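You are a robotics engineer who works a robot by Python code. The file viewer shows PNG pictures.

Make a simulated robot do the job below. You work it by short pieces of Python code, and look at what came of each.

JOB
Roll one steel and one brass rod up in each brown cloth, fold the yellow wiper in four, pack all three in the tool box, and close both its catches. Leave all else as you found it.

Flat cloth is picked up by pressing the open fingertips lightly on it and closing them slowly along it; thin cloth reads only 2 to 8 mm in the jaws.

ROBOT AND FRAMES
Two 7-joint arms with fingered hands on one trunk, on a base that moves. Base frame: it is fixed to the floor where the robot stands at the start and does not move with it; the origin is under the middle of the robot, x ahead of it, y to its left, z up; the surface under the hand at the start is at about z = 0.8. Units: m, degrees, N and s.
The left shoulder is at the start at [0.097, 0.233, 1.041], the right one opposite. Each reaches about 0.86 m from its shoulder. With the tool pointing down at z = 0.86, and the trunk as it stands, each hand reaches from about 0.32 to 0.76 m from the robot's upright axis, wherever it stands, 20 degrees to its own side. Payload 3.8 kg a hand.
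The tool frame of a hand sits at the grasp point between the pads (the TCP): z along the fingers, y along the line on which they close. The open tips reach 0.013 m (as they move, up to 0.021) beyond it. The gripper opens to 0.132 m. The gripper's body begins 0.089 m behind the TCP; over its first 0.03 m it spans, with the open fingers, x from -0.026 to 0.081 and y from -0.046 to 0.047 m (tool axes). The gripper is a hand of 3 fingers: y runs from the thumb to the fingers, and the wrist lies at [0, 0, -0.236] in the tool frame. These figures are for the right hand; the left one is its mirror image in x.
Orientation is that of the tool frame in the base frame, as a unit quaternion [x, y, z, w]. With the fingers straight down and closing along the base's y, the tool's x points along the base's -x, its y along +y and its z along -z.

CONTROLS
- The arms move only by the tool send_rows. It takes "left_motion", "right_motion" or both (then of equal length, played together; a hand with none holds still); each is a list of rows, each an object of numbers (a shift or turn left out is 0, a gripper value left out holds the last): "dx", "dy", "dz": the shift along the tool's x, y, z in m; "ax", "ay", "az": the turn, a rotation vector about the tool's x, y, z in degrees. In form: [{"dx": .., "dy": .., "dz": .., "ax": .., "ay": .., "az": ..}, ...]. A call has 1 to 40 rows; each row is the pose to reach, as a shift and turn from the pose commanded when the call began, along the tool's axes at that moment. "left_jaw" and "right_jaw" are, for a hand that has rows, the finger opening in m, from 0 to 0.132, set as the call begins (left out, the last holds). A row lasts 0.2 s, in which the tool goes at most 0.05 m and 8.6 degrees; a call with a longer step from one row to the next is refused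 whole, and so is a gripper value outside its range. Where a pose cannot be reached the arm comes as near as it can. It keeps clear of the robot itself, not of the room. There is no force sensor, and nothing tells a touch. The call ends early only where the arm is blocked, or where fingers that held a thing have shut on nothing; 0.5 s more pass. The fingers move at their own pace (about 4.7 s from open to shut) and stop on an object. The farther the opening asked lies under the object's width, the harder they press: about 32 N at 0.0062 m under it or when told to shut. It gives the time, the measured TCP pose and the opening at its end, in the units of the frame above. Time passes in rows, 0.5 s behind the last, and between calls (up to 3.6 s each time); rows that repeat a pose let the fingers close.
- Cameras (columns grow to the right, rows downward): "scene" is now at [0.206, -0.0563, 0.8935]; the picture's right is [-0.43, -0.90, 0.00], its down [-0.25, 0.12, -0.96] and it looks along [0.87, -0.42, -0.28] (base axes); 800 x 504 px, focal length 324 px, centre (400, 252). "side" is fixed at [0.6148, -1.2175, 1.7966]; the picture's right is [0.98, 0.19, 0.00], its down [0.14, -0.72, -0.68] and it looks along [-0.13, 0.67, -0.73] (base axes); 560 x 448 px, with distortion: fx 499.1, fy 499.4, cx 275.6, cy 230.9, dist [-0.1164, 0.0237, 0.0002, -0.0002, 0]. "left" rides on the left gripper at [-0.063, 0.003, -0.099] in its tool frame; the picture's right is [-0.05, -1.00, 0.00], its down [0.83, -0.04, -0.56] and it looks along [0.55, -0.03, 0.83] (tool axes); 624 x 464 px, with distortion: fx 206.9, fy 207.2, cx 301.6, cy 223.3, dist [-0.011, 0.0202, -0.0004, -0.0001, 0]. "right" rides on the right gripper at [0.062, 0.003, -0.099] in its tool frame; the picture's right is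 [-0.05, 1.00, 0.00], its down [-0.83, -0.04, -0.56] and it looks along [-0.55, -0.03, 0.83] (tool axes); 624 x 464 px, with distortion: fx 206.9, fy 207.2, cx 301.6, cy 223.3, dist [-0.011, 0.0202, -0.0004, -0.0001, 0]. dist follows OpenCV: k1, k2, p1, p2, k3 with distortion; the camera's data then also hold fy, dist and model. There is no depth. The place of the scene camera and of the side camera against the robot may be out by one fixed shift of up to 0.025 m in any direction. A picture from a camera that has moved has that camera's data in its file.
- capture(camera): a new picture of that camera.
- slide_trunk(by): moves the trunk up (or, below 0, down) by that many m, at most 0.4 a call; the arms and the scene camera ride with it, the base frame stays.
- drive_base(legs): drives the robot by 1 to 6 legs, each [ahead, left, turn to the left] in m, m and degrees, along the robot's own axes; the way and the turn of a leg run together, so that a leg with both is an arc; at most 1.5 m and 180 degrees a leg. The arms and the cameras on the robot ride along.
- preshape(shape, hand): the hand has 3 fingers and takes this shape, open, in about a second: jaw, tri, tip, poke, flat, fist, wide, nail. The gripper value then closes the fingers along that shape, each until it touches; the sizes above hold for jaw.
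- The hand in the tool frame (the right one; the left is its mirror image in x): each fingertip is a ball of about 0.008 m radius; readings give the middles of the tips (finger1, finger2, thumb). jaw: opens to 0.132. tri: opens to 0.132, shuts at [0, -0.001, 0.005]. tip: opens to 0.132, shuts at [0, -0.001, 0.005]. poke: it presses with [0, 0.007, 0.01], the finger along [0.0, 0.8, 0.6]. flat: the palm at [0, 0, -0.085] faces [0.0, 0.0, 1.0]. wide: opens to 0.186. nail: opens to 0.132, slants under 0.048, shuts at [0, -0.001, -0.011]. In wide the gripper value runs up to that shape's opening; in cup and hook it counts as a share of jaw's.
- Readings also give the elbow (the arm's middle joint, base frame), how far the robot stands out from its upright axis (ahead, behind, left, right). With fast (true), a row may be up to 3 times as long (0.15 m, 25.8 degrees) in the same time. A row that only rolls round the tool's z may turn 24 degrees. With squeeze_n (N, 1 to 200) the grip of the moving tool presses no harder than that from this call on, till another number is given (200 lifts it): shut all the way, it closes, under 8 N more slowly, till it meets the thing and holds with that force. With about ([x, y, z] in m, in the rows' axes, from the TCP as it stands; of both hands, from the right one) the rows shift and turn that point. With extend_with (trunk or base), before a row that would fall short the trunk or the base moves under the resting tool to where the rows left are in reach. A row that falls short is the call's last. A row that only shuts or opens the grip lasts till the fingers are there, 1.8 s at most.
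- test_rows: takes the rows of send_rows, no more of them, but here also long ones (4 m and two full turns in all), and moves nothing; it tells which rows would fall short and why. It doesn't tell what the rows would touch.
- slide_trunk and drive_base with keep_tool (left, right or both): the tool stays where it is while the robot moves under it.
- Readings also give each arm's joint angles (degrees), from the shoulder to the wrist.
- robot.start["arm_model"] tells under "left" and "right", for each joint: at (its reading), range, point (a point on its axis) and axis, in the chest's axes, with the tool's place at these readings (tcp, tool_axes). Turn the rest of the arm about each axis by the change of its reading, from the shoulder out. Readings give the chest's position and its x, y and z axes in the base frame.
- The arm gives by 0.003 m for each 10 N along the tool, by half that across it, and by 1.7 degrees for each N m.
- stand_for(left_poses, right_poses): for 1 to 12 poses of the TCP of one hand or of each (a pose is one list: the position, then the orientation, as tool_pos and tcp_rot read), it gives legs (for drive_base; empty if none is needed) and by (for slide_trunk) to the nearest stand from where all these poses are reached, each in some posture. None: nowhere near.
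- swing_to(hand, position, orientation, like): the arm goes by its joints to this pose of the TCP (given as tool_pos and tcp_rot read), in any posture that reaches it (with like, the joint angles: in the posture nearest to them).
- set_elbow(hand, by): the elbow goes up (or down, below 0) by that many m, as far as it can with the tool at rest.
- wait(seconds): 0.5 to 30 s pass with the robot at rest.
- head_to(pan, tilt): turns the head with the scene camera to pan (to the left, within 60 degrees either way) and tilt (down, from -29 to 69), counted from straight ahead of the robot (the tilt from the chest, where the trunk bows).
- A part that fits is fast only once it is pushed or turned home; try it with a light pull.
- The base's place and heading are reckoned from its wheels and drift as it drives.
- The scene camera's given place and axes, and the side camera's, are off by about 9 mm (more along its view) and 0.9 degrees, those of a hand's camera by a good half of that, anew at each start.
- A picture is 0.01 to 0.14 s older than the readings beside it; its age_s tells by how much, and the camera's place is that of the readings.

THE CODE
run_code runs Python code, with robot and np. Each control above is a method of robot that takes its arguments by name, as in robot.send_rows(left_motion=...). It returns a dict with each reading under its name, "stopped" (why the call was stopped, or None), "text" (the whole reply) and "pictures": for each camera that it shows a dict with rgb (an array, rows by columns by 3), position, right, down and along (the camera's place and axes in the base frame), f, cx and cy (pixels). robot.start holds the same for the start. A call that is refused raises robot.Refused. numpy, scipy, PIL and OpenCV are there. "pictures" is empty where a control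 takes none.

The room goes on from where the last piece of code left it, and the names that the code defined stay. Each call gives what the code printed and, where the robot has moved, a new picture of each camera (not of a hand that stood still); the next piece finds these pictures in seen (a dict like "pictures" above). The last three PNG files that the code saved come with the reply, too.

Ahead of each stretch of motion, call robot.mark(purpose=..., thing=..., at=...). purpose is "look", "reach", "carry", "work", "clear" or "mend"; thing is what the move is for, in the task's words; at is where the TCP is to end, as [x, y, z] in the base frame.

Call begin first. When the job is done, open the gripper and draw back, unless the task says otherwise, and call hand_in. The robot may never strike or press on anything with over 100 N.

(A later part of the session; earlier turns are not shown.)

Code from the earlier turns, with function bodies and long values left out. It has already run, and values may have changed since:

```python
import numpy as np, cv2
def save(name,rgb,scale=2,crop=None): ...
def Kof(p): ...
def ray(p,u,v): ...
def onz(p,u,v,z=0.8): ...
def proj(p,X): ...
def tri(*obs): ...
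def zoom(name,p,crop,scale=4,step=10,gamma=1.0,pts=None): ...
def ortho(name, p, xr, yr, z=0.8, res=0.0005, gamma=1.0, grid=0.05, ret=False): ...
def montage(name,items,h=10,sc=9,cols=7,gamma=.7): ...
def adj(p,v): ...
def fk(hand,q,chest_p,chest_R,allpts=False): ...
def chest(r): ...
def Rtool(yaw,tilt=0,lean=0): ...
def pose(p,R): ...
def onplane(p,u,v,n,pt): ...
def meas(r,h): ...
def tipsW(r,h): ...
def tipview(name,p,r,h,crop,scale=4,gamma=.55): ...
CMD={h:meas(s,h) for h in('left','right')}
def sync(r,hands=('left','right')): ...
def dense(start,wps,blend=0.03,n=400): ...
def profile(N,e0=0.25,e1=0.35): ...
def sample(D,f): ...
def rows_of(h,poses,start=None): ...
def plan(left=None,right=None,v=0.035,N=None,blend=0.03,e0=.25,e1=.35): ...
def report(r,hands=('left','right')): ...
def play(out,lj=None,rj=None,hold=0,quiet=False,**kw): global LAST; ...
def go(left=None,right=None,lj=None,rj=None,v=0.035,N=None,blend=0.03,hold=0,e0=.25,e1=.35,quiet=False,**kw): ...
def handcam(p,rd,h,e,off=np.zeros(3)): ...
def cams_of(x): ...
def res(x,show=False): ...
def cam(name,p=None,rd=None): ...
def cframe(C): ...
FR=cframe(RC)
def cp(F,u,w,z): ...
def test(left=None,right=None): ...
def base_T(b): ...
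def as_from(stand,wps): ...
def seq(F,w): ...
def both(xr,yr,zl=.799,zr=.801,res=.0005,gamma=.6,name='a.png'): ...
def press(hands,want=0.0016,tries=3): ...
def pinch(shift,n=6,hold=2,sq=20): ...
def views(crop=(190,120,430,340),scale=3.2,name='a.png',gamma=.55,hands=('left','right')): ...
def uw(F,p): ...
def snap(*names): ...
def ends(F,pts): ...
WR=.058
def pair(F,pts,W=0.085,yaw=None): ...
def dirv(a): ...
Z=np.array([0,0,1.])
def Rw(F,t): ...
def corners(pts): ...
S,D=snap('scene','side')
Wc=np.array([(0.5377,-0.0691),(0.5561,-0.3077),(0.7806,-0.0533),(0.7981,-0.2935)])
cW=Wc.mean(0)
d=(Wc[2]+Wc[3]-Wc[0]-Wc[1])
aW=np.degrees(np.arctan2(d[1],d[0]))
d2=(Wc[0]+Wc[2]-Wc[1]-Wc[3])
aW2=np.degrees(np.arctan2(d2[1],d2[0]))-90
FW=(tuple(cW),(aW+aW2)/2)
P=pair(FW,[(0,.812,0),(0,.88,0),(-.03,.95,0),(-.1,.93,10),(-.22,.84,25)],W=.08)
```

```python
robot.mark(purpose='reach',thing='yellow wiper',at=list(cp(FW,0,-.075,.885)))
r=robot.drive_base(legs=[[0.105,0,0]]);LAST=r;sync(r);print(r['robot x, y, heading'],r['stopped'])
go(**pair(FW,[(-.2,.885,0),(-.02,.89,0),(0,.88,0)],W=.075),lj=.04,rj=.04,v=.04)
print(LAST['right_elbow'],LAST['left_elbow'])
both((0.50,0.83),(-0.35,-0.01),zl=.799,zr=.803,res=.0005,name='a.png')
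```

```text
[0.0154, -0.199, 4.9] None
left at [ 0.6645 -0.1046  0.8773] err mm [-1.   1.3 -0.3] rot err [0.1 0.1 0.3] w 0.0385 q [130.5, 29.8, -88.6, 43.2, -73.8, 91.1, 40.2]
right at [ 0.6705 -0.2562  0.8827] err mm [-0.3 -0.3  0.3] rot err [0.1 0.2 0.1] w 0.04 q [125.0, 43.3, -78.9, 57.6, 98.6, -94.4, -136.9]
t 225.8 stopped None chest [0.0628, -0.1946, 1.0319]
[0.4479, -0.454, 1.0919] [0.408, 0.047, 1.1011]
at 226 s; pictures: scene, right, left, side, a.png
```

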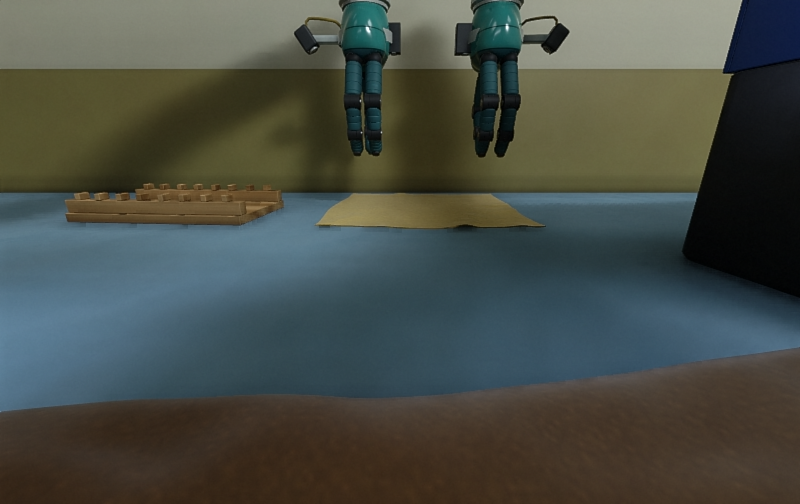

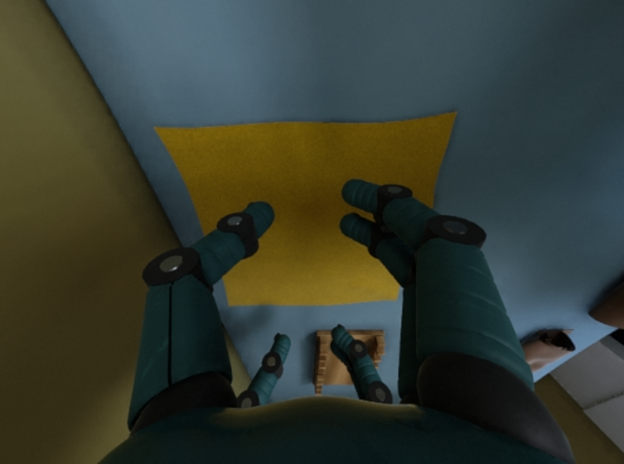

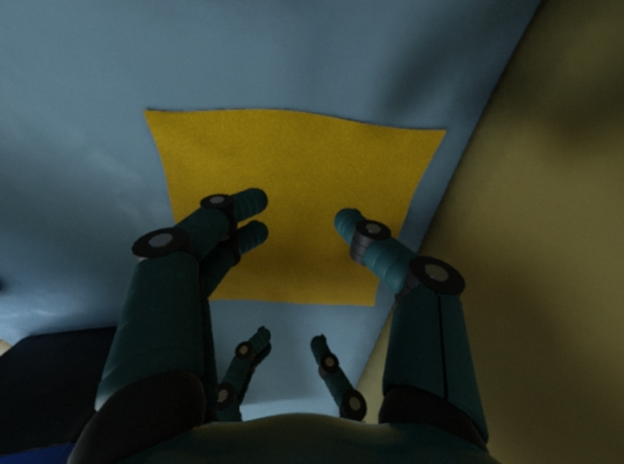

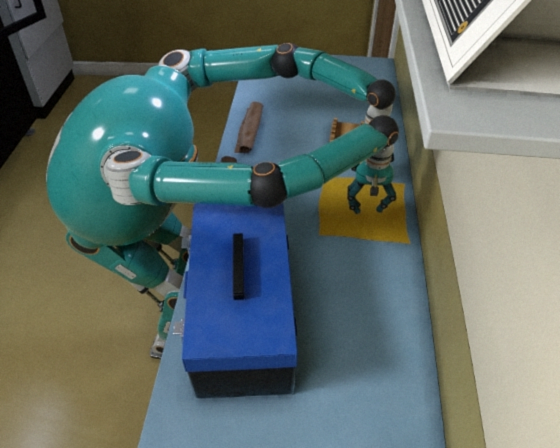

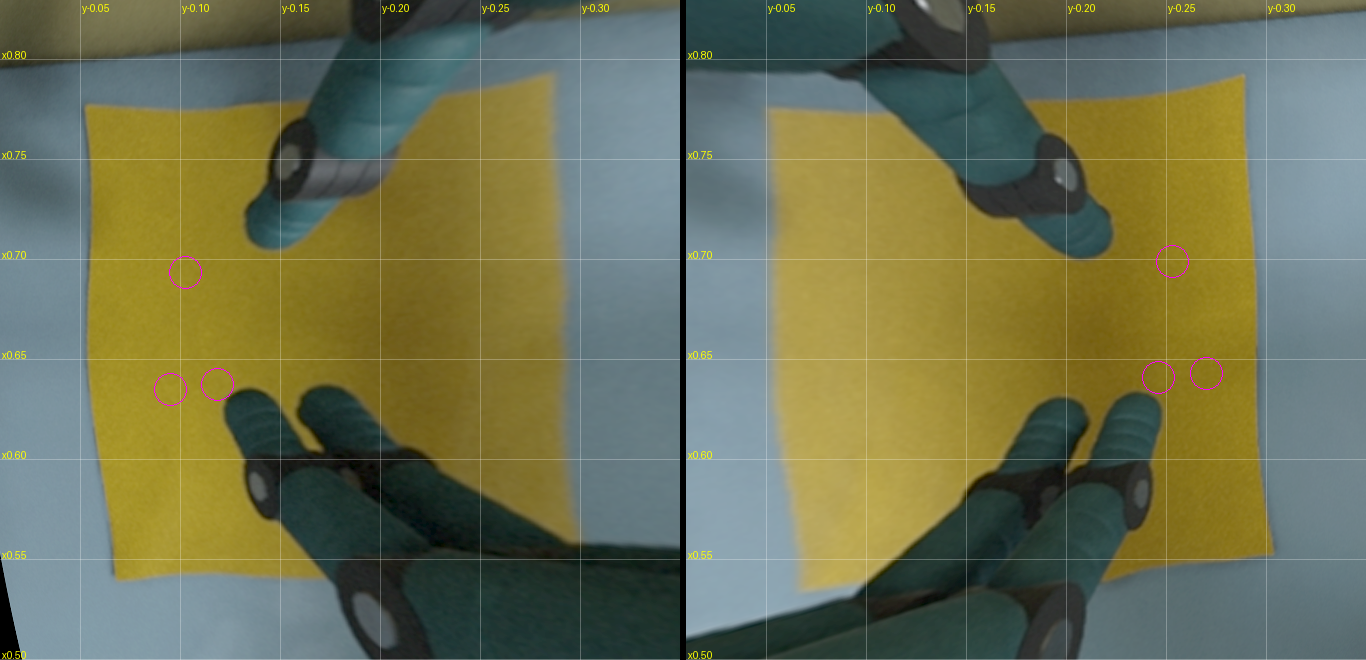

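```python
RW=Rtool(184.0)
robot.mark(purpose='reach',thing='yellow wiper',at=[.6675,-.252,.816])
go(left=[((.6612,-.103,.817),RW)],right=[((.6678,-.252,.821),RW)],v=.02)
both((0.50,0.83),(-0.35,-0.01),zl=.799,zr=.803,res=.0005,name='a.png')
for h in('left','right'):print(h,tipsW(LAST,h))
```

```text
left at [ 0.6614 -0.1022  0.8169] err mm [ 0.2  0.8 -0.1] rot err [ 0.1 -0.1  0.2] w 0.0385 q [125.4, 30.9, -89.8, 48.5, -75.9, 84.9, 42.8]
right at [ 0.6676 -0.2521  0.8208] err mm [-0.2 -0.1 -0.2] rot err [ 0.1  0.1 -0. ] w 0.04 q [120.4, 42.9, -81.8, 60.8, 97.5, -87.7, -135.0]
t 227.1 stopped None chest [0.0629, -0.1946, 1.0321]
left [[ 0.6321 -0.0927  0.811 ]
 [ 0.6349 -0.1162  0.8119]
 [ 0.6904 -0.1003  0.8127]]
right [[ 0.6402 -0.2659  0.8156]
 [ 0.6385 -0.2422  0.8158]
 [ 0.6965 -0.2494  0.8172]]
at 227 s; pictures: scene, right, left, side, a.png
```

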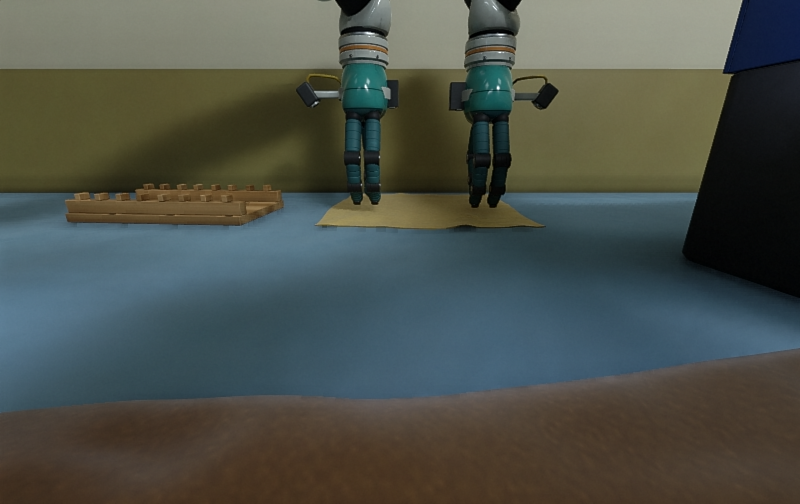

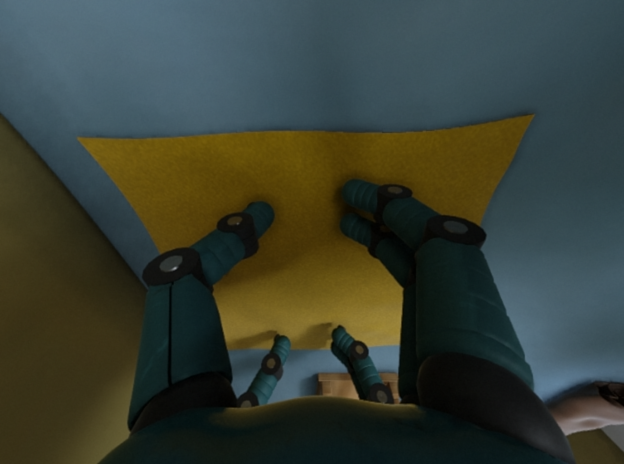

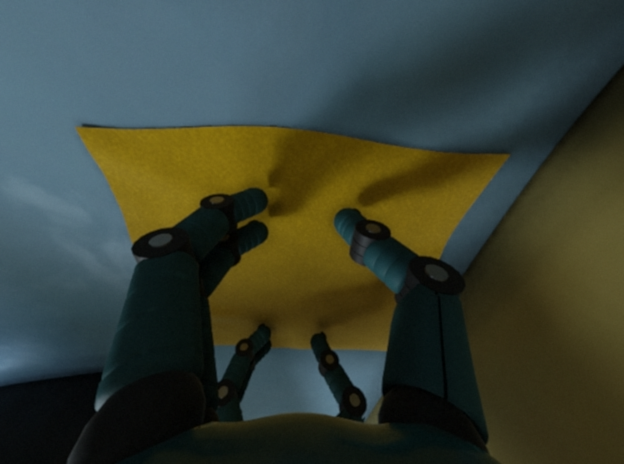

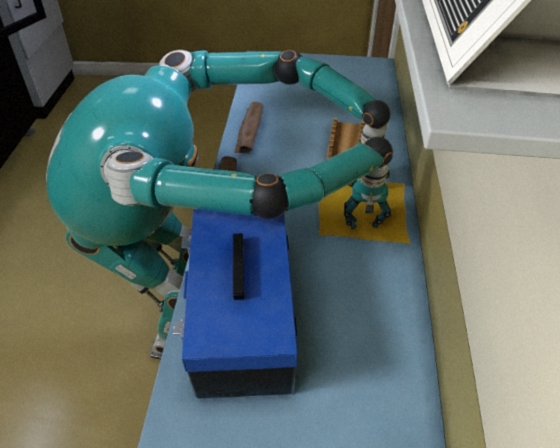

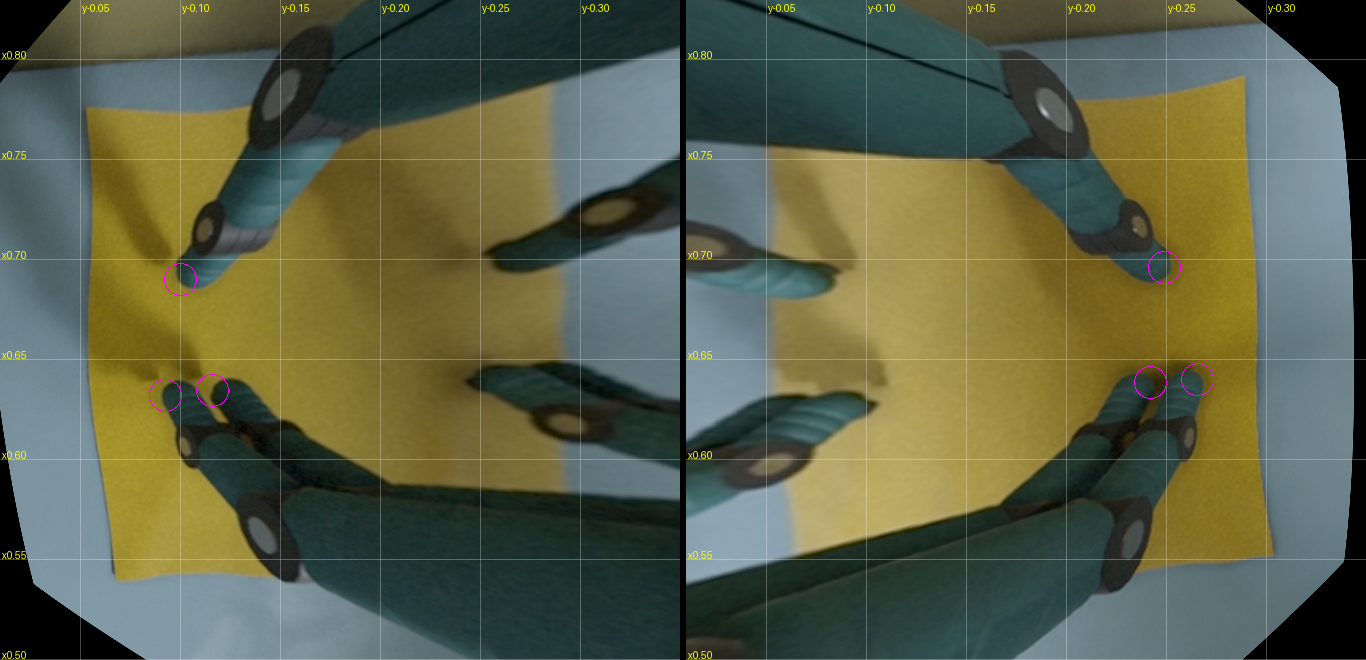

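```python
RW=Rtool(184.0,-1.2)
robot.mark(purpose='work',thing='yellow wiper',at=[.667,-.252,.814])
go(left=[((.6600,-.103,.8092),RW)],right=[((.6668,-.252,.8138),RW)],v=.005)
press(['left','right'],want=.0016)
for h in('left','right'):print(h,tipsW(LAST,h))
```

```text
left at [ 0.6596 -0.1026  0.8094] err mm [-0.4  0.4  0.2] rot err [ 0.1 -0.2  0.2] w 0.0385 q [124.6, 30.0, -89.8, 47.0, -75.5, 85.2, 42.0]
right at [ 0.6667 -0.2523  0.8157] err mm [-0.1 -0.3  1.9] rot err [ 0.1 -0.1 -0. ] w 0.0404 q [119.9, 42.2, -81.7, 59.5, 97.8, -88.1, -135.7]
t 228.0 stopped None chest [0.0625, -0.1946, 1.0321]
left at [ 0.6595 -0.1026  0.8092] err mm [-0.5  0.4  2. ] rot err [-0.  -0.3  0.2] w 0.0387 q [124.6, 30.1, -89.8, 47.1, -75.6, 85.0, 42.1]
t 228.4 stopped None chest [0.0623, -0.1946, 1.0322]
left [[ 0.6318 -0.0932  0.8048]
 [ 0.6327 -0.1166  0.8045]
 [ 0.6878 -0.1007  0.8044]]
right [[ 0.6392 -0.266   0.8114]
 [ 0.6376 -0.2423  0.8115]
 [ 0.6955 -0.2495  0.812 ]]
at 228 s; pictures: scene, right, left, side
```

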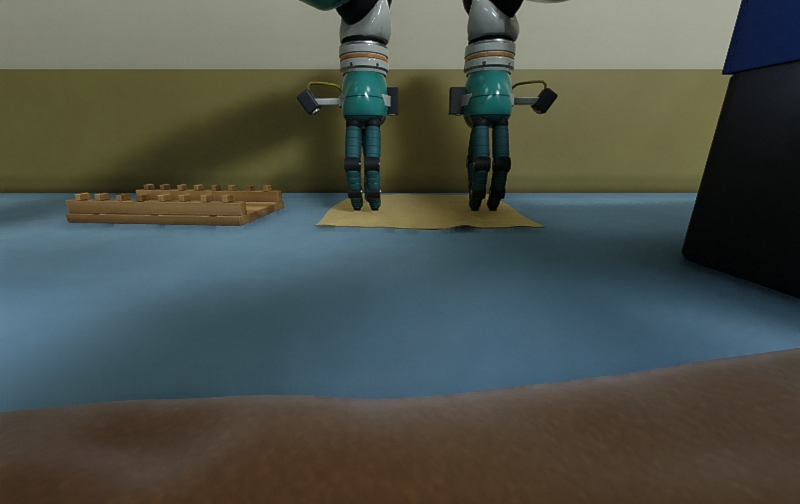

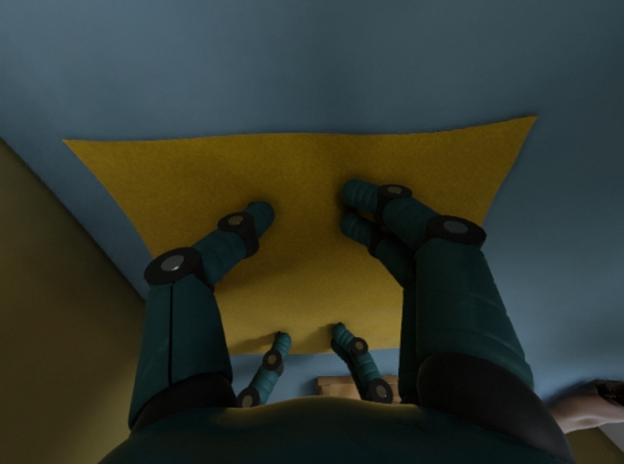

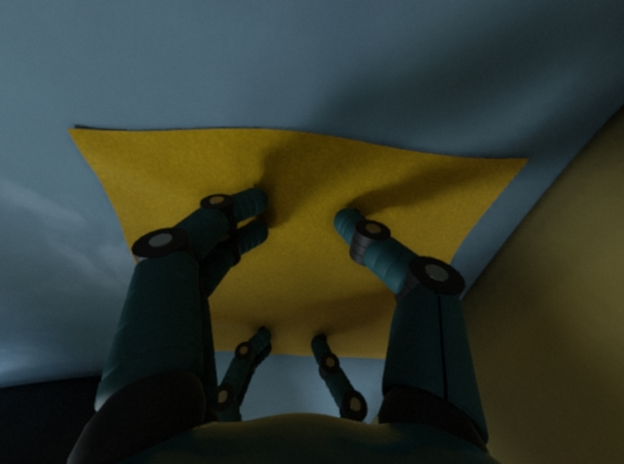

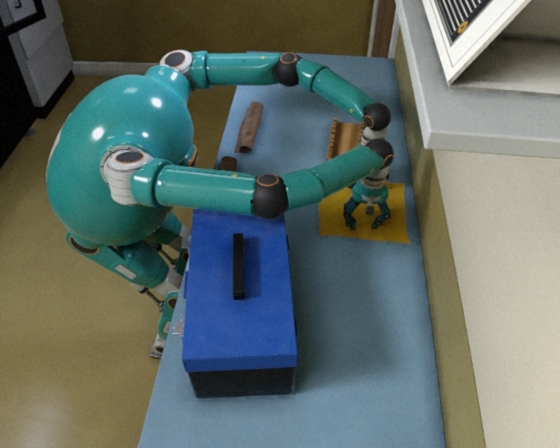

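```python
pinch({'left':(0,0,0),'right':(0,0,0)},n=8,hold=2,sq=20)
both((0.50,0.83),(-0.35,-0.01),zl=.799,zr=.803,res=.0005,name='a.png')
views(name='b.png',gamma=.7)
```

```text
left at [ 0.6598 -0.1031  0.8104] err mm [-0.2 -0.1  3.2] rot err [-0.1 -0.4  0.2] w 0.0 q [124.7, 30.2, -89.7, 47.2, -75.6, 85.0, 42.1]
right at [ 0.6666 -0.2506  0.8173] err mm [-0.2  1.4  3.5] rot err [ 0.5 -0.3  0.1] w 0.0 q [120.0, 42.2, -81.5, 59.5, 97.9, -88.0, -135.8]
t 232.5 stopped None chest [0.0622, -0.1945, 1.0319]
at 233 s; pictures: scene, right, left, side, a.png, b.png
```

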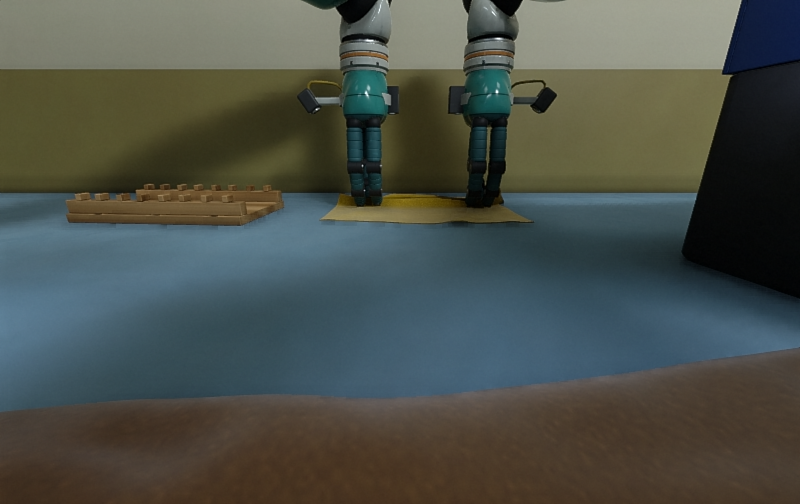

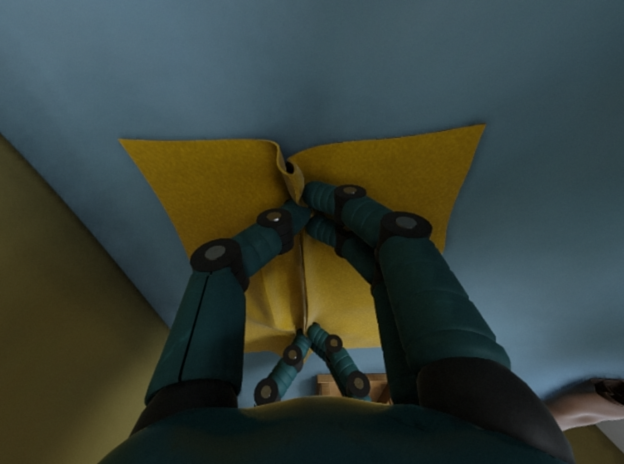

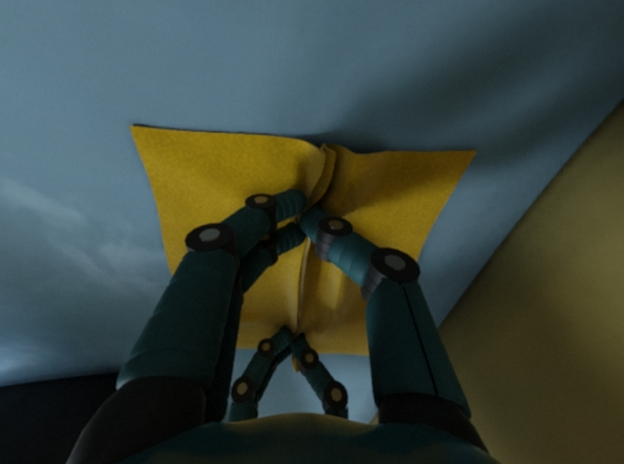

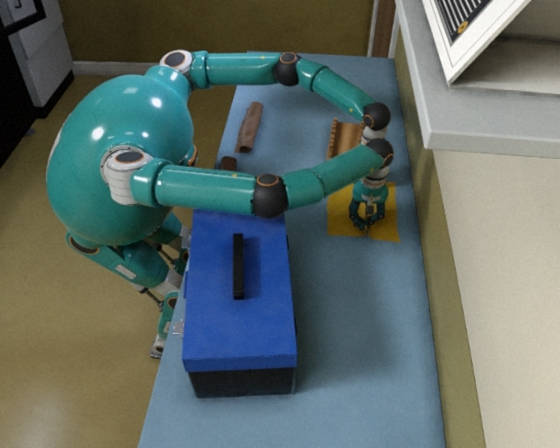

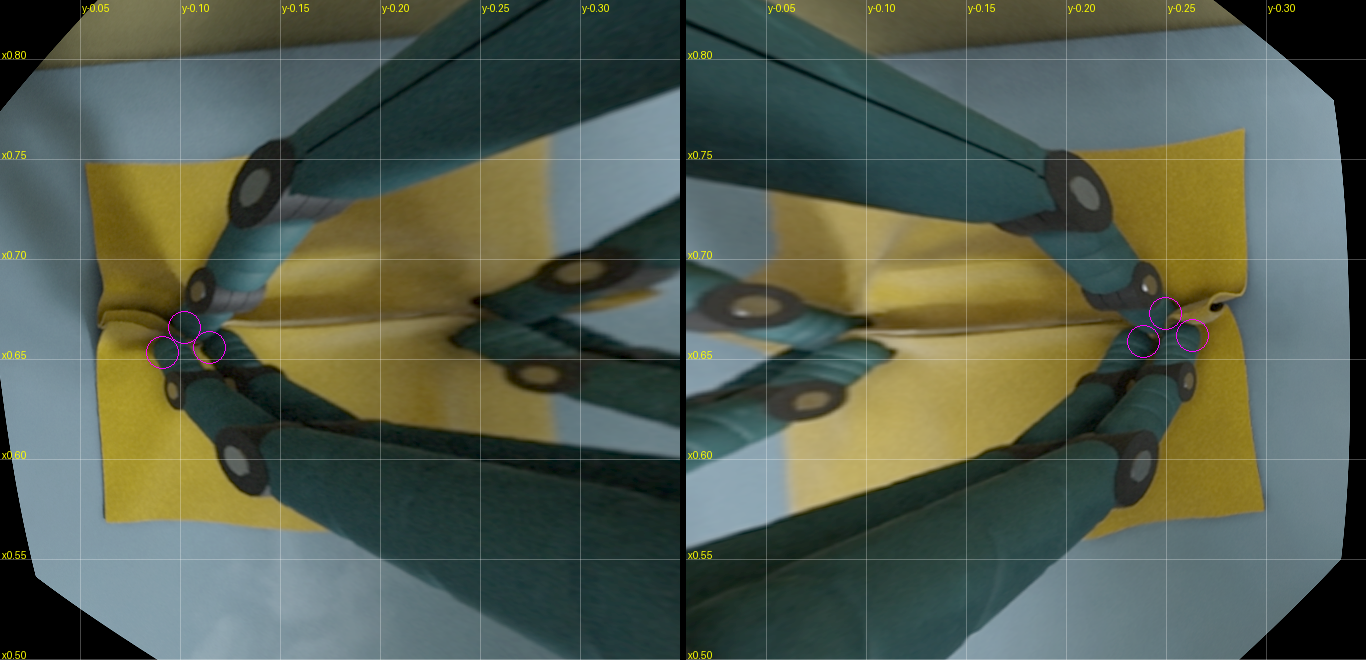

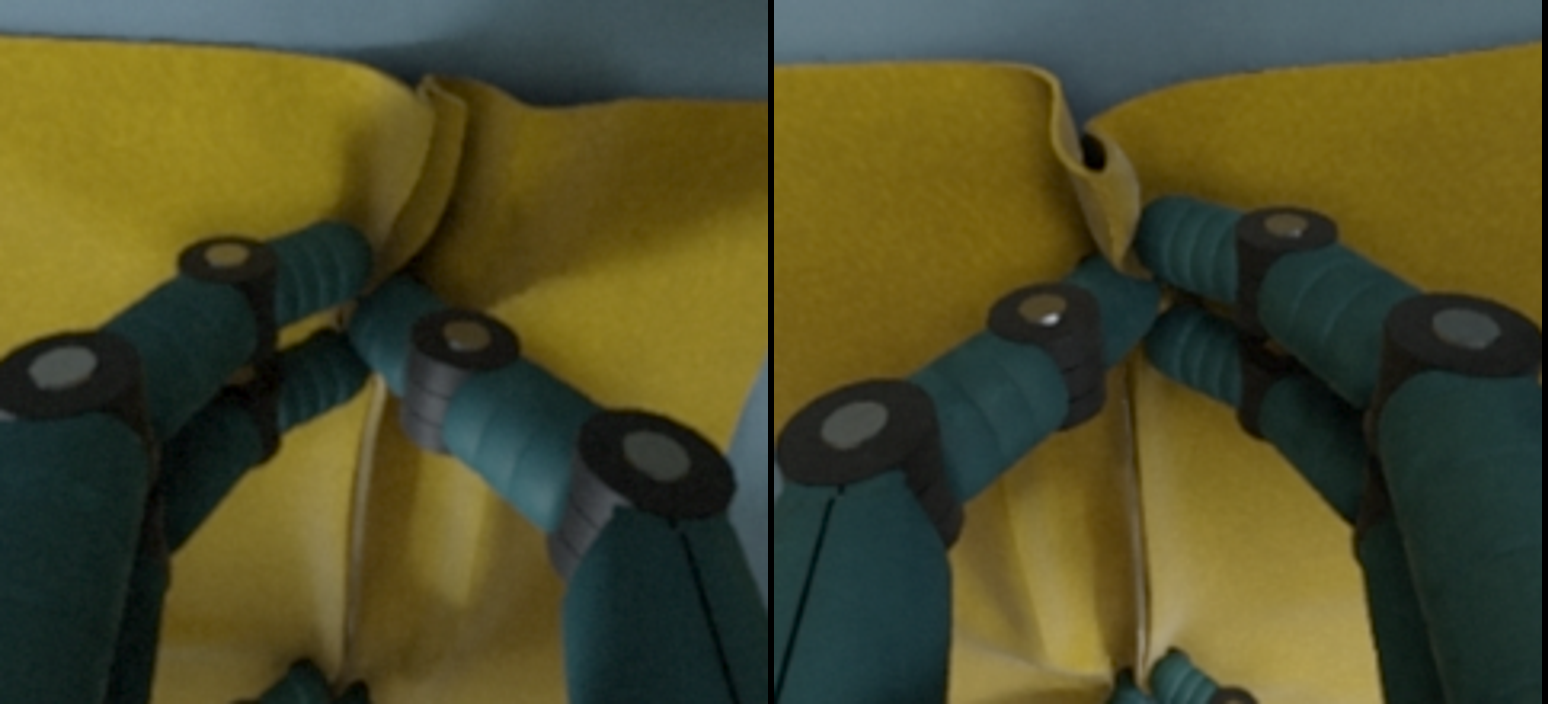

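```python
pl,pr=CMD['left'][0].copy(),CMD['right'][0].copy()
pl[2]=.8104;pr[2]=.8160
def wp(pts,spread=0.0):
    # (du,dz,tilt) from the pinch place
    e=dirv(4.0);n=dirv(94.0)
    return dict(left=[(pl+du*e+spread*n+dz*Z,Rtool(184.,t)) for du,dz,t in pts],right=[(pr+du*e-spread*n+dz*Z,Rtool(184.,t)) for du,dz,t in pts])
robot.mark(purpose='work',thing='yellow wiper',at=list(wp([(-.02,.125,0)])['right'][0][0]))
go(**wp([(0,.03,0),(-.005,.08,0),(-.025,.125,4)],spread=.0005),v=.015)
views(crop=(150,60,470,400),scale=2.4,name='b.png',gamma=.7)
S,D=snap('scene','side');zoom('a.png',D,(310,140,430,260),8,gamma=.7)
```

```text
left at [ 0.635  -0.1041  0.936 ] err mm [-0.   0.1  0.6] rot err [-0.2  0.1  0.2] w 0.0 q [137.0, 39.1, -89.1, 61.1, -72.3, 90.2, 49.9]
right at [ 0.642  -0.2536  0.9412] err mm [0.1 0.6 0.2] rot err [0.2 0.1 0.1] w 0.0 q [130.5, 49.6, -78.4, 70.4, 100.3, -95.8, -128.9]
t 235.5 stopped None chest [0.0631, -0.1946, 1.031]
at 238 s; pictures: scene, right, left, side, b.png, a.png
```

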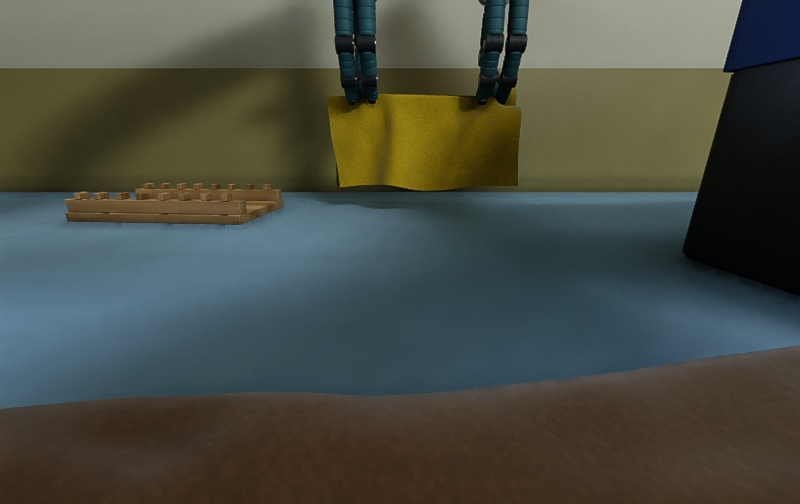

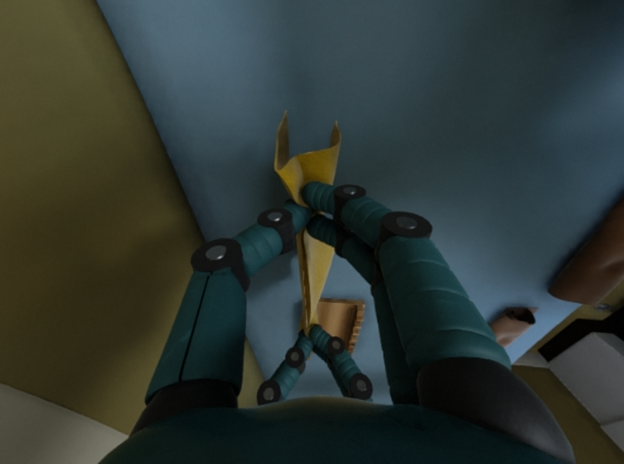

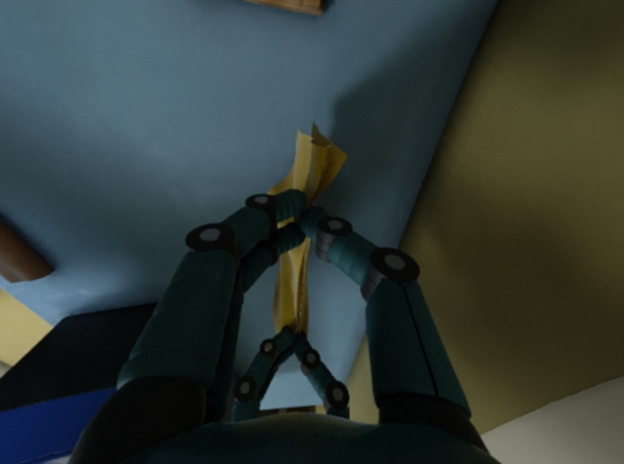

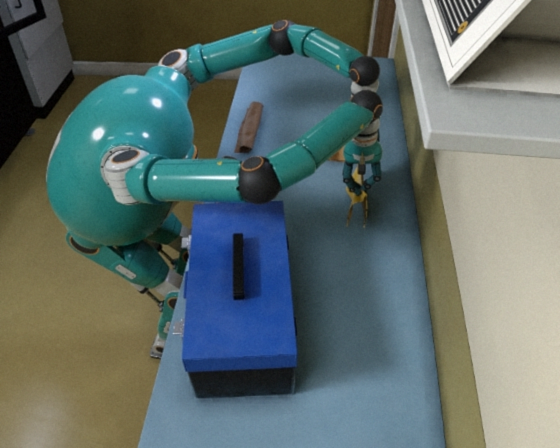

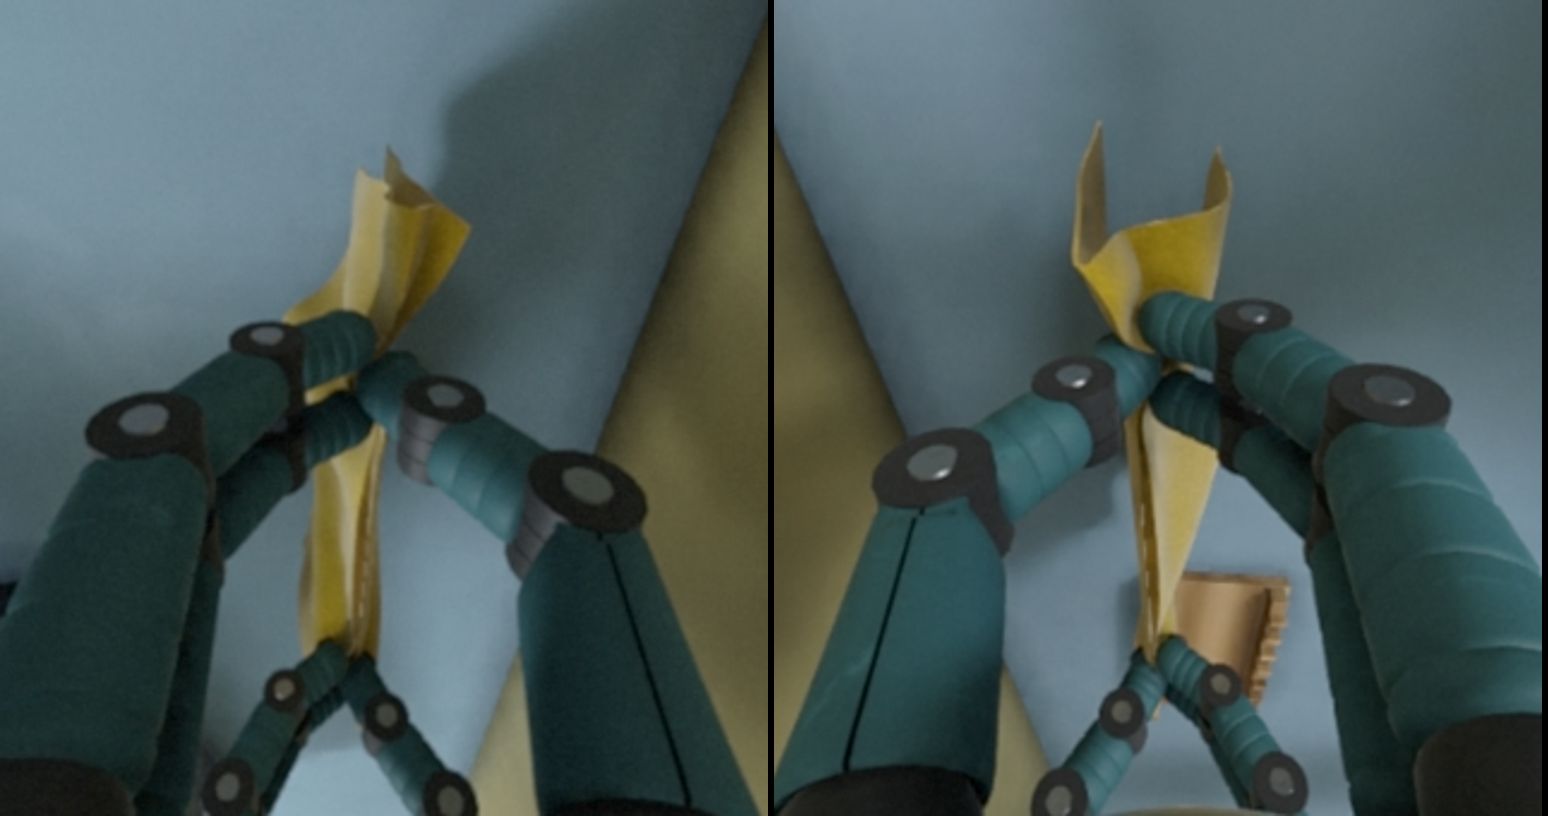

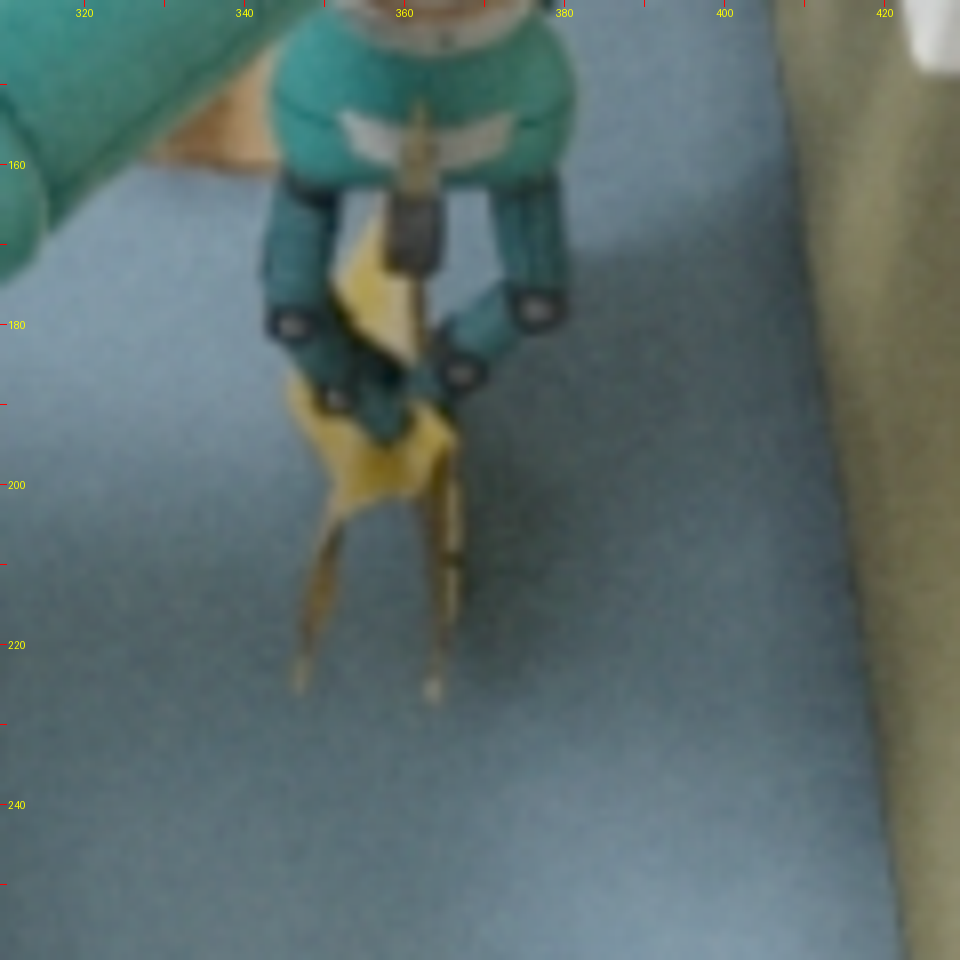

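```python
for tl,du in((33,-.20),(38,-.19),(42,-.18),(45,-.16)):
    P=wp([(-.045,.105,10),(-.09,.072,20),(-.14,.042,min(tl,32)),(du,.026,tl)],spread=.0005)
    print(tl,du,test(**P)[:300]);print()
```

```text
33 -0.2 every row is in reach
left fingertips at the last pose, as now bent (base frame): [[0.458, -0.104, 0.829], [0.46, -0.128, 0.83], [0.468, -0.116, 0.836]]
right fingertips at the last pose, as now bent (base frame): [[0.466, -0.278, 0.835], [0.464, -0.255, 0.834], [0.475, -0.266, 0.842]]

38 -0.19 every row is in reach
left fingertips at the last pose, as now bent (base frame): [[0.469, -0.103, 0.829], [0.47, -0.127, 0.83], [0.478, -0.115, 0.837]]
right fingertips at the last pose, as now bent (base frame): [[0.477, -0.278, 0.835], [0.475, -0.254, 0.834], [0.485, -0.265, 0.843]]

42 -0.18 every row is in reach
left fingertips at the last pose, as now bent (base frame): [[0.479, -0.103, 0.829], [0.481, -0.127, 0.83], [0.488, -0.114, 0.838]]
right fingertips at the last pose, as now bent (base frame): [[0.487, -0.277, 0.835], [0.485, -0.253, 0.834], [0.495, -0.264, 0.843]]

45 -0.16 every row is in reach
left fingertips at the last pose, as now bent (base frame): [[0.499, -0.101, 0.829], [0.501, -0.125, 0.83], [0.508, -0.113, 0.838]]
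right fingertips at the last pose, as now bent (base frame): [[0.507, -0.276, 0.835], [0.506, -0.252, 0.834], [0.515, -0.263, 0.844]]
at 239 s; pictures: scene, side
```

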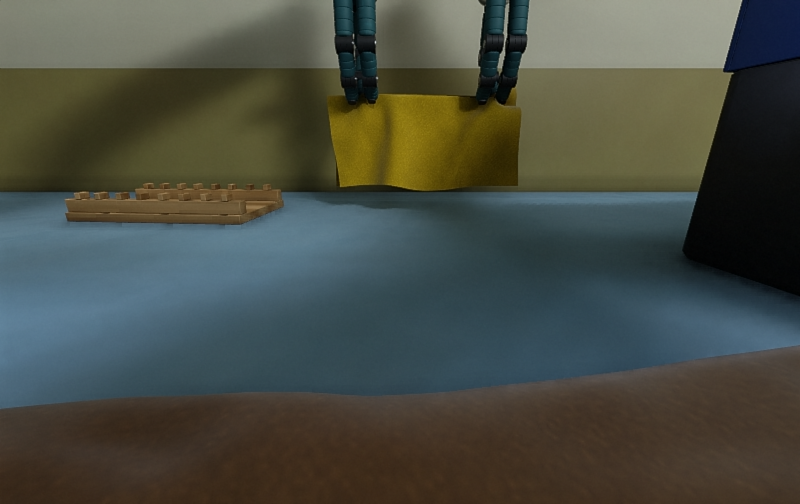

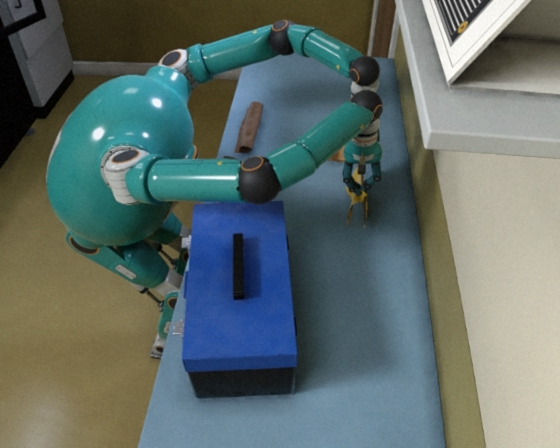

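```python
def wp(pts,spread=0.0):
    e=dirv(4.0);n=dirv(94.0)
    return dict(left=[(pl+du*e+(spread+dw)*n+dz*Z,Rtool(184.,t)) for du,dw,dz,t in pts],right=[(pr+du*e+(dw-spread)*n+dz*Z,Rtool(184.,t)) for du,dw,dz,t in pts])
P=wp([(-.028,.03,.122,12),(-.05,.033,.100,17),(-.095,.033,.070,24),(-.14,.033,.043,32),(-.19,.033,.024,38)],spread=.0005)
print(test(**P)[:100])
robot.mark(purpose='work',thing='yellow wiper',at=list(P['right'][-1][0]))
go(**P,v=.014,blend=.02)
print(LAST['right_elbow'])
views(crop=(60,40,560,400),scale=1.55,name='b.png',gamma=.7)
S,D=snap('scene','side');zoom('a.png',D,(270,140,410,260),7,gamma=.7)
```

```text
every row is in reach
left fingertips at the last pose, as now bent (base frame): [[0.466, -0.071, 0
left at [ 0.4673 -0.0823  0.8343] err mm [-0.8  0.5 -0.1] rot err [0.1 0.1 0. ] w 0.0 q [133.2, 55.2, -99.3, 139.7, -124.2, 83.4, 118.9]
right at [ 0.4752 -0.232   0.8402] err mm [0.2 0.8 0.2] rot err [ 0.2 -0.1  0.2] w 0.0 q [125.0, 54.3, -88.8, 139.9, 56.2, -92.1, -63.0]
t 244.2 stopped None chest [0.0628, -0.1946, 1.0316]
[0.4351, -0.513, 1.0999]
at 244 s; pictures: scene, right, left, side, b.png, a.png
```

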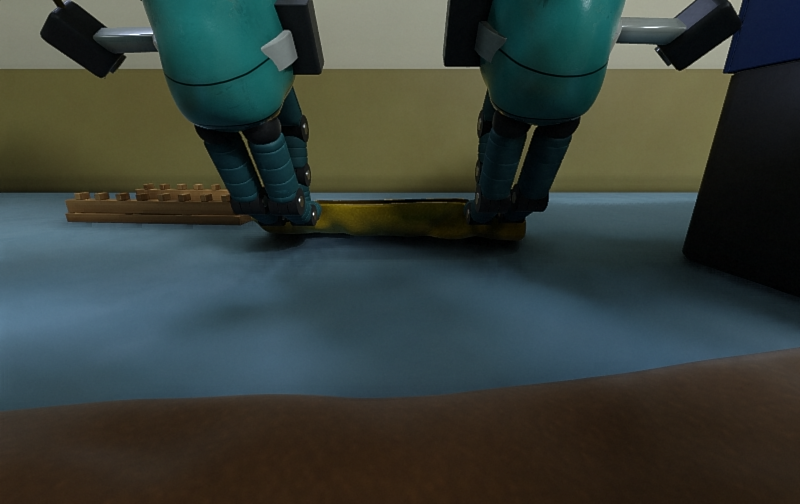

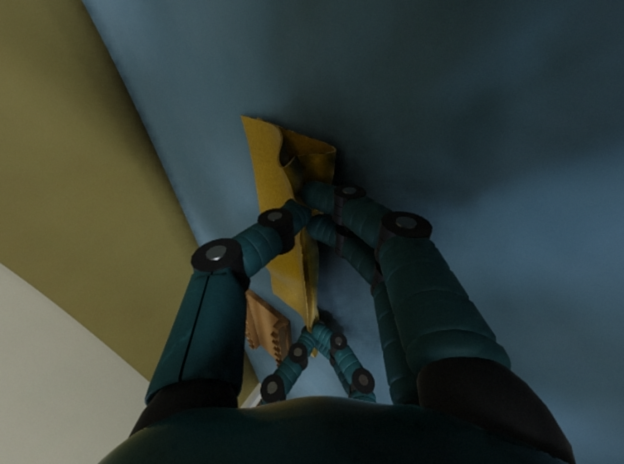

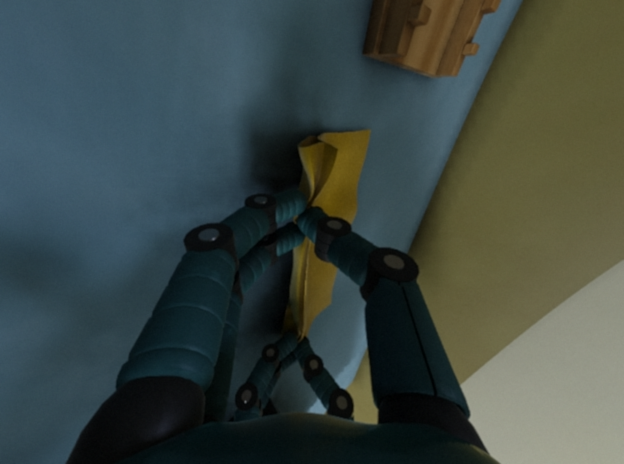

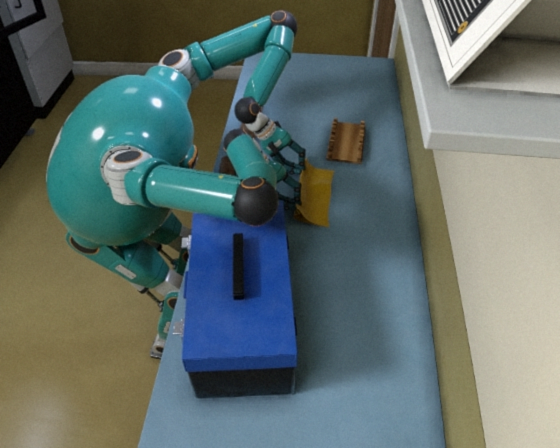

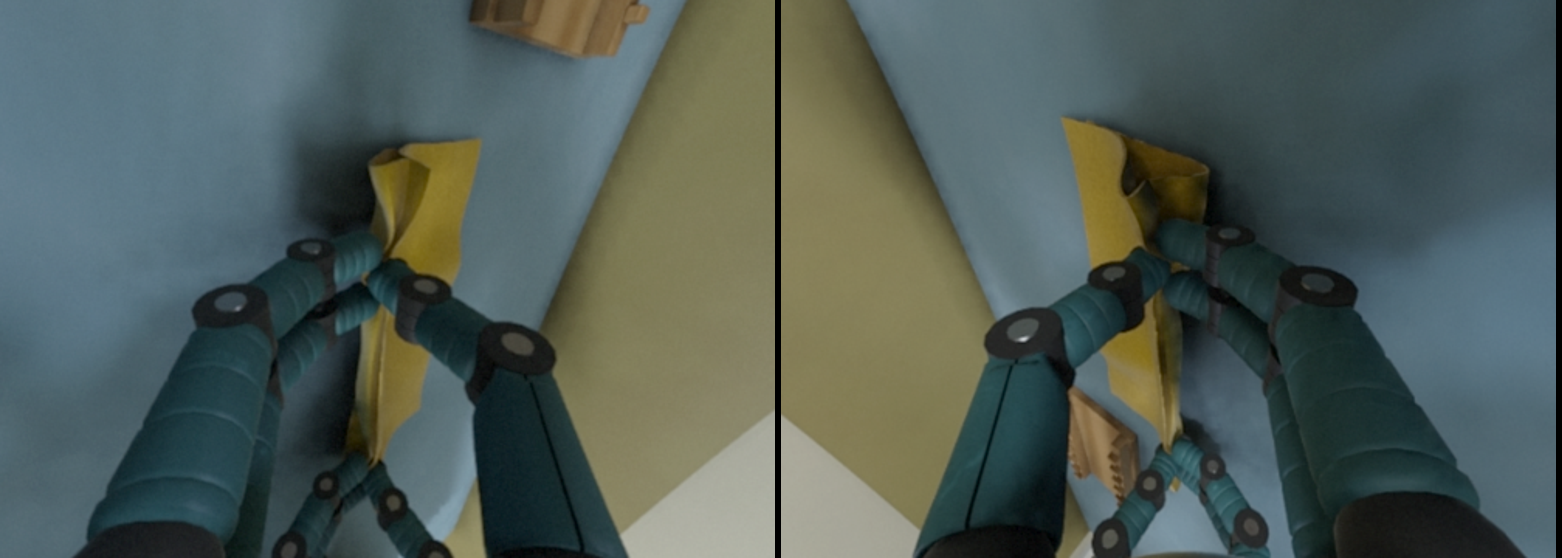

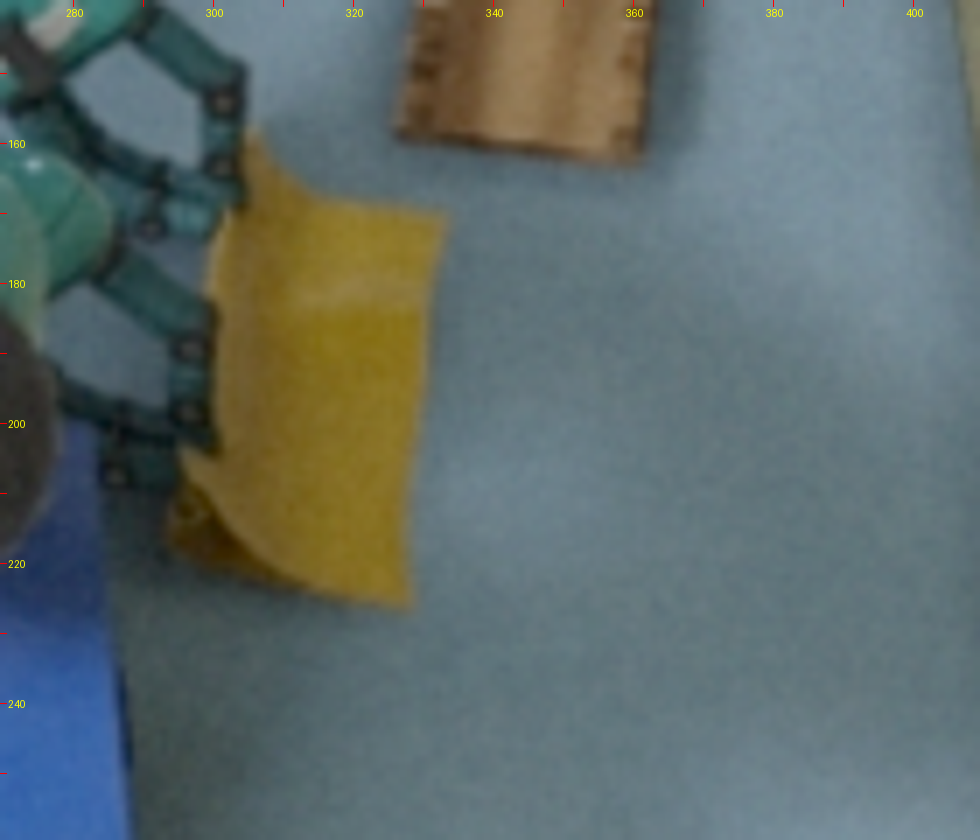

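```python
P=wp([(-.19,.033,.024,38),(-.191,.033,.0245,38),(-.193,.033,.025,38),(-.197,.033,.027,38)],spread=.0005)
robot.mark(purpose='clear',thing='yellow wiper',at=list(wp([(-.2,.033,.11,5)])['right'][0][0]))
play(P,lj=.02,rj=.02)
P=wp([(-.222,.033,.045,34),(-.225,.033,.08,22),(-.195,.033,.105,5)],spread=.0005)
go(**P,v=.022,blend=.02)
both((0.42,0.62),(-0.32,0.02),zl=.801,zr=.805,res=.0005,name='a.png',gamma=.7)
S,D=snap('scene','side');zoom('b.png',S,(230,170,570,270),4.5,gamma=.7)
```

```text
left at [ 0.4604 -0.0832  0.8379] err mm [-0.7  0.1  0.5] rot err [0.1 0.2 0.2] w 0.0193 q [134.6, 55.0, -99.6, 140.9, -123.1, 83.7, 120.2]
right at [ 0.4673 -0.2334  0.8434] err mm [-0.7 -0.1  0.4] rot err [ 0.  -0.1  0.1] w 0.021 q [125.6, 54.0, -88.2, 141.2, 57.3, -93.2, -61.8]
t 246.2 stopped None chest [0.0629, -0.1947, 1.0313]
left at [ 0.4626 -0.0832  0.9154] err mm [-0.5 -0.  -0. ] rot err [-0.3  0.2  0.2] w 0.0193 q [139.4, 60.6, -87.7, 113.4, -72.3, 83.0, 80.3]
right at [ 0.4697 -0.2329  0.9214] err mm [-0.3  0.3  0.4] rot err [-0.1  0.2  0.2] w 0.021 q [130.8, 59.0, -75.0, 113.6, 104.2, -91.6, -94.9]
t 248.2 stopped None chest [0.063, -0.1946, 1.0312]
at 248 s; pictures: scene, right, left, side, a.png, b.png
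```

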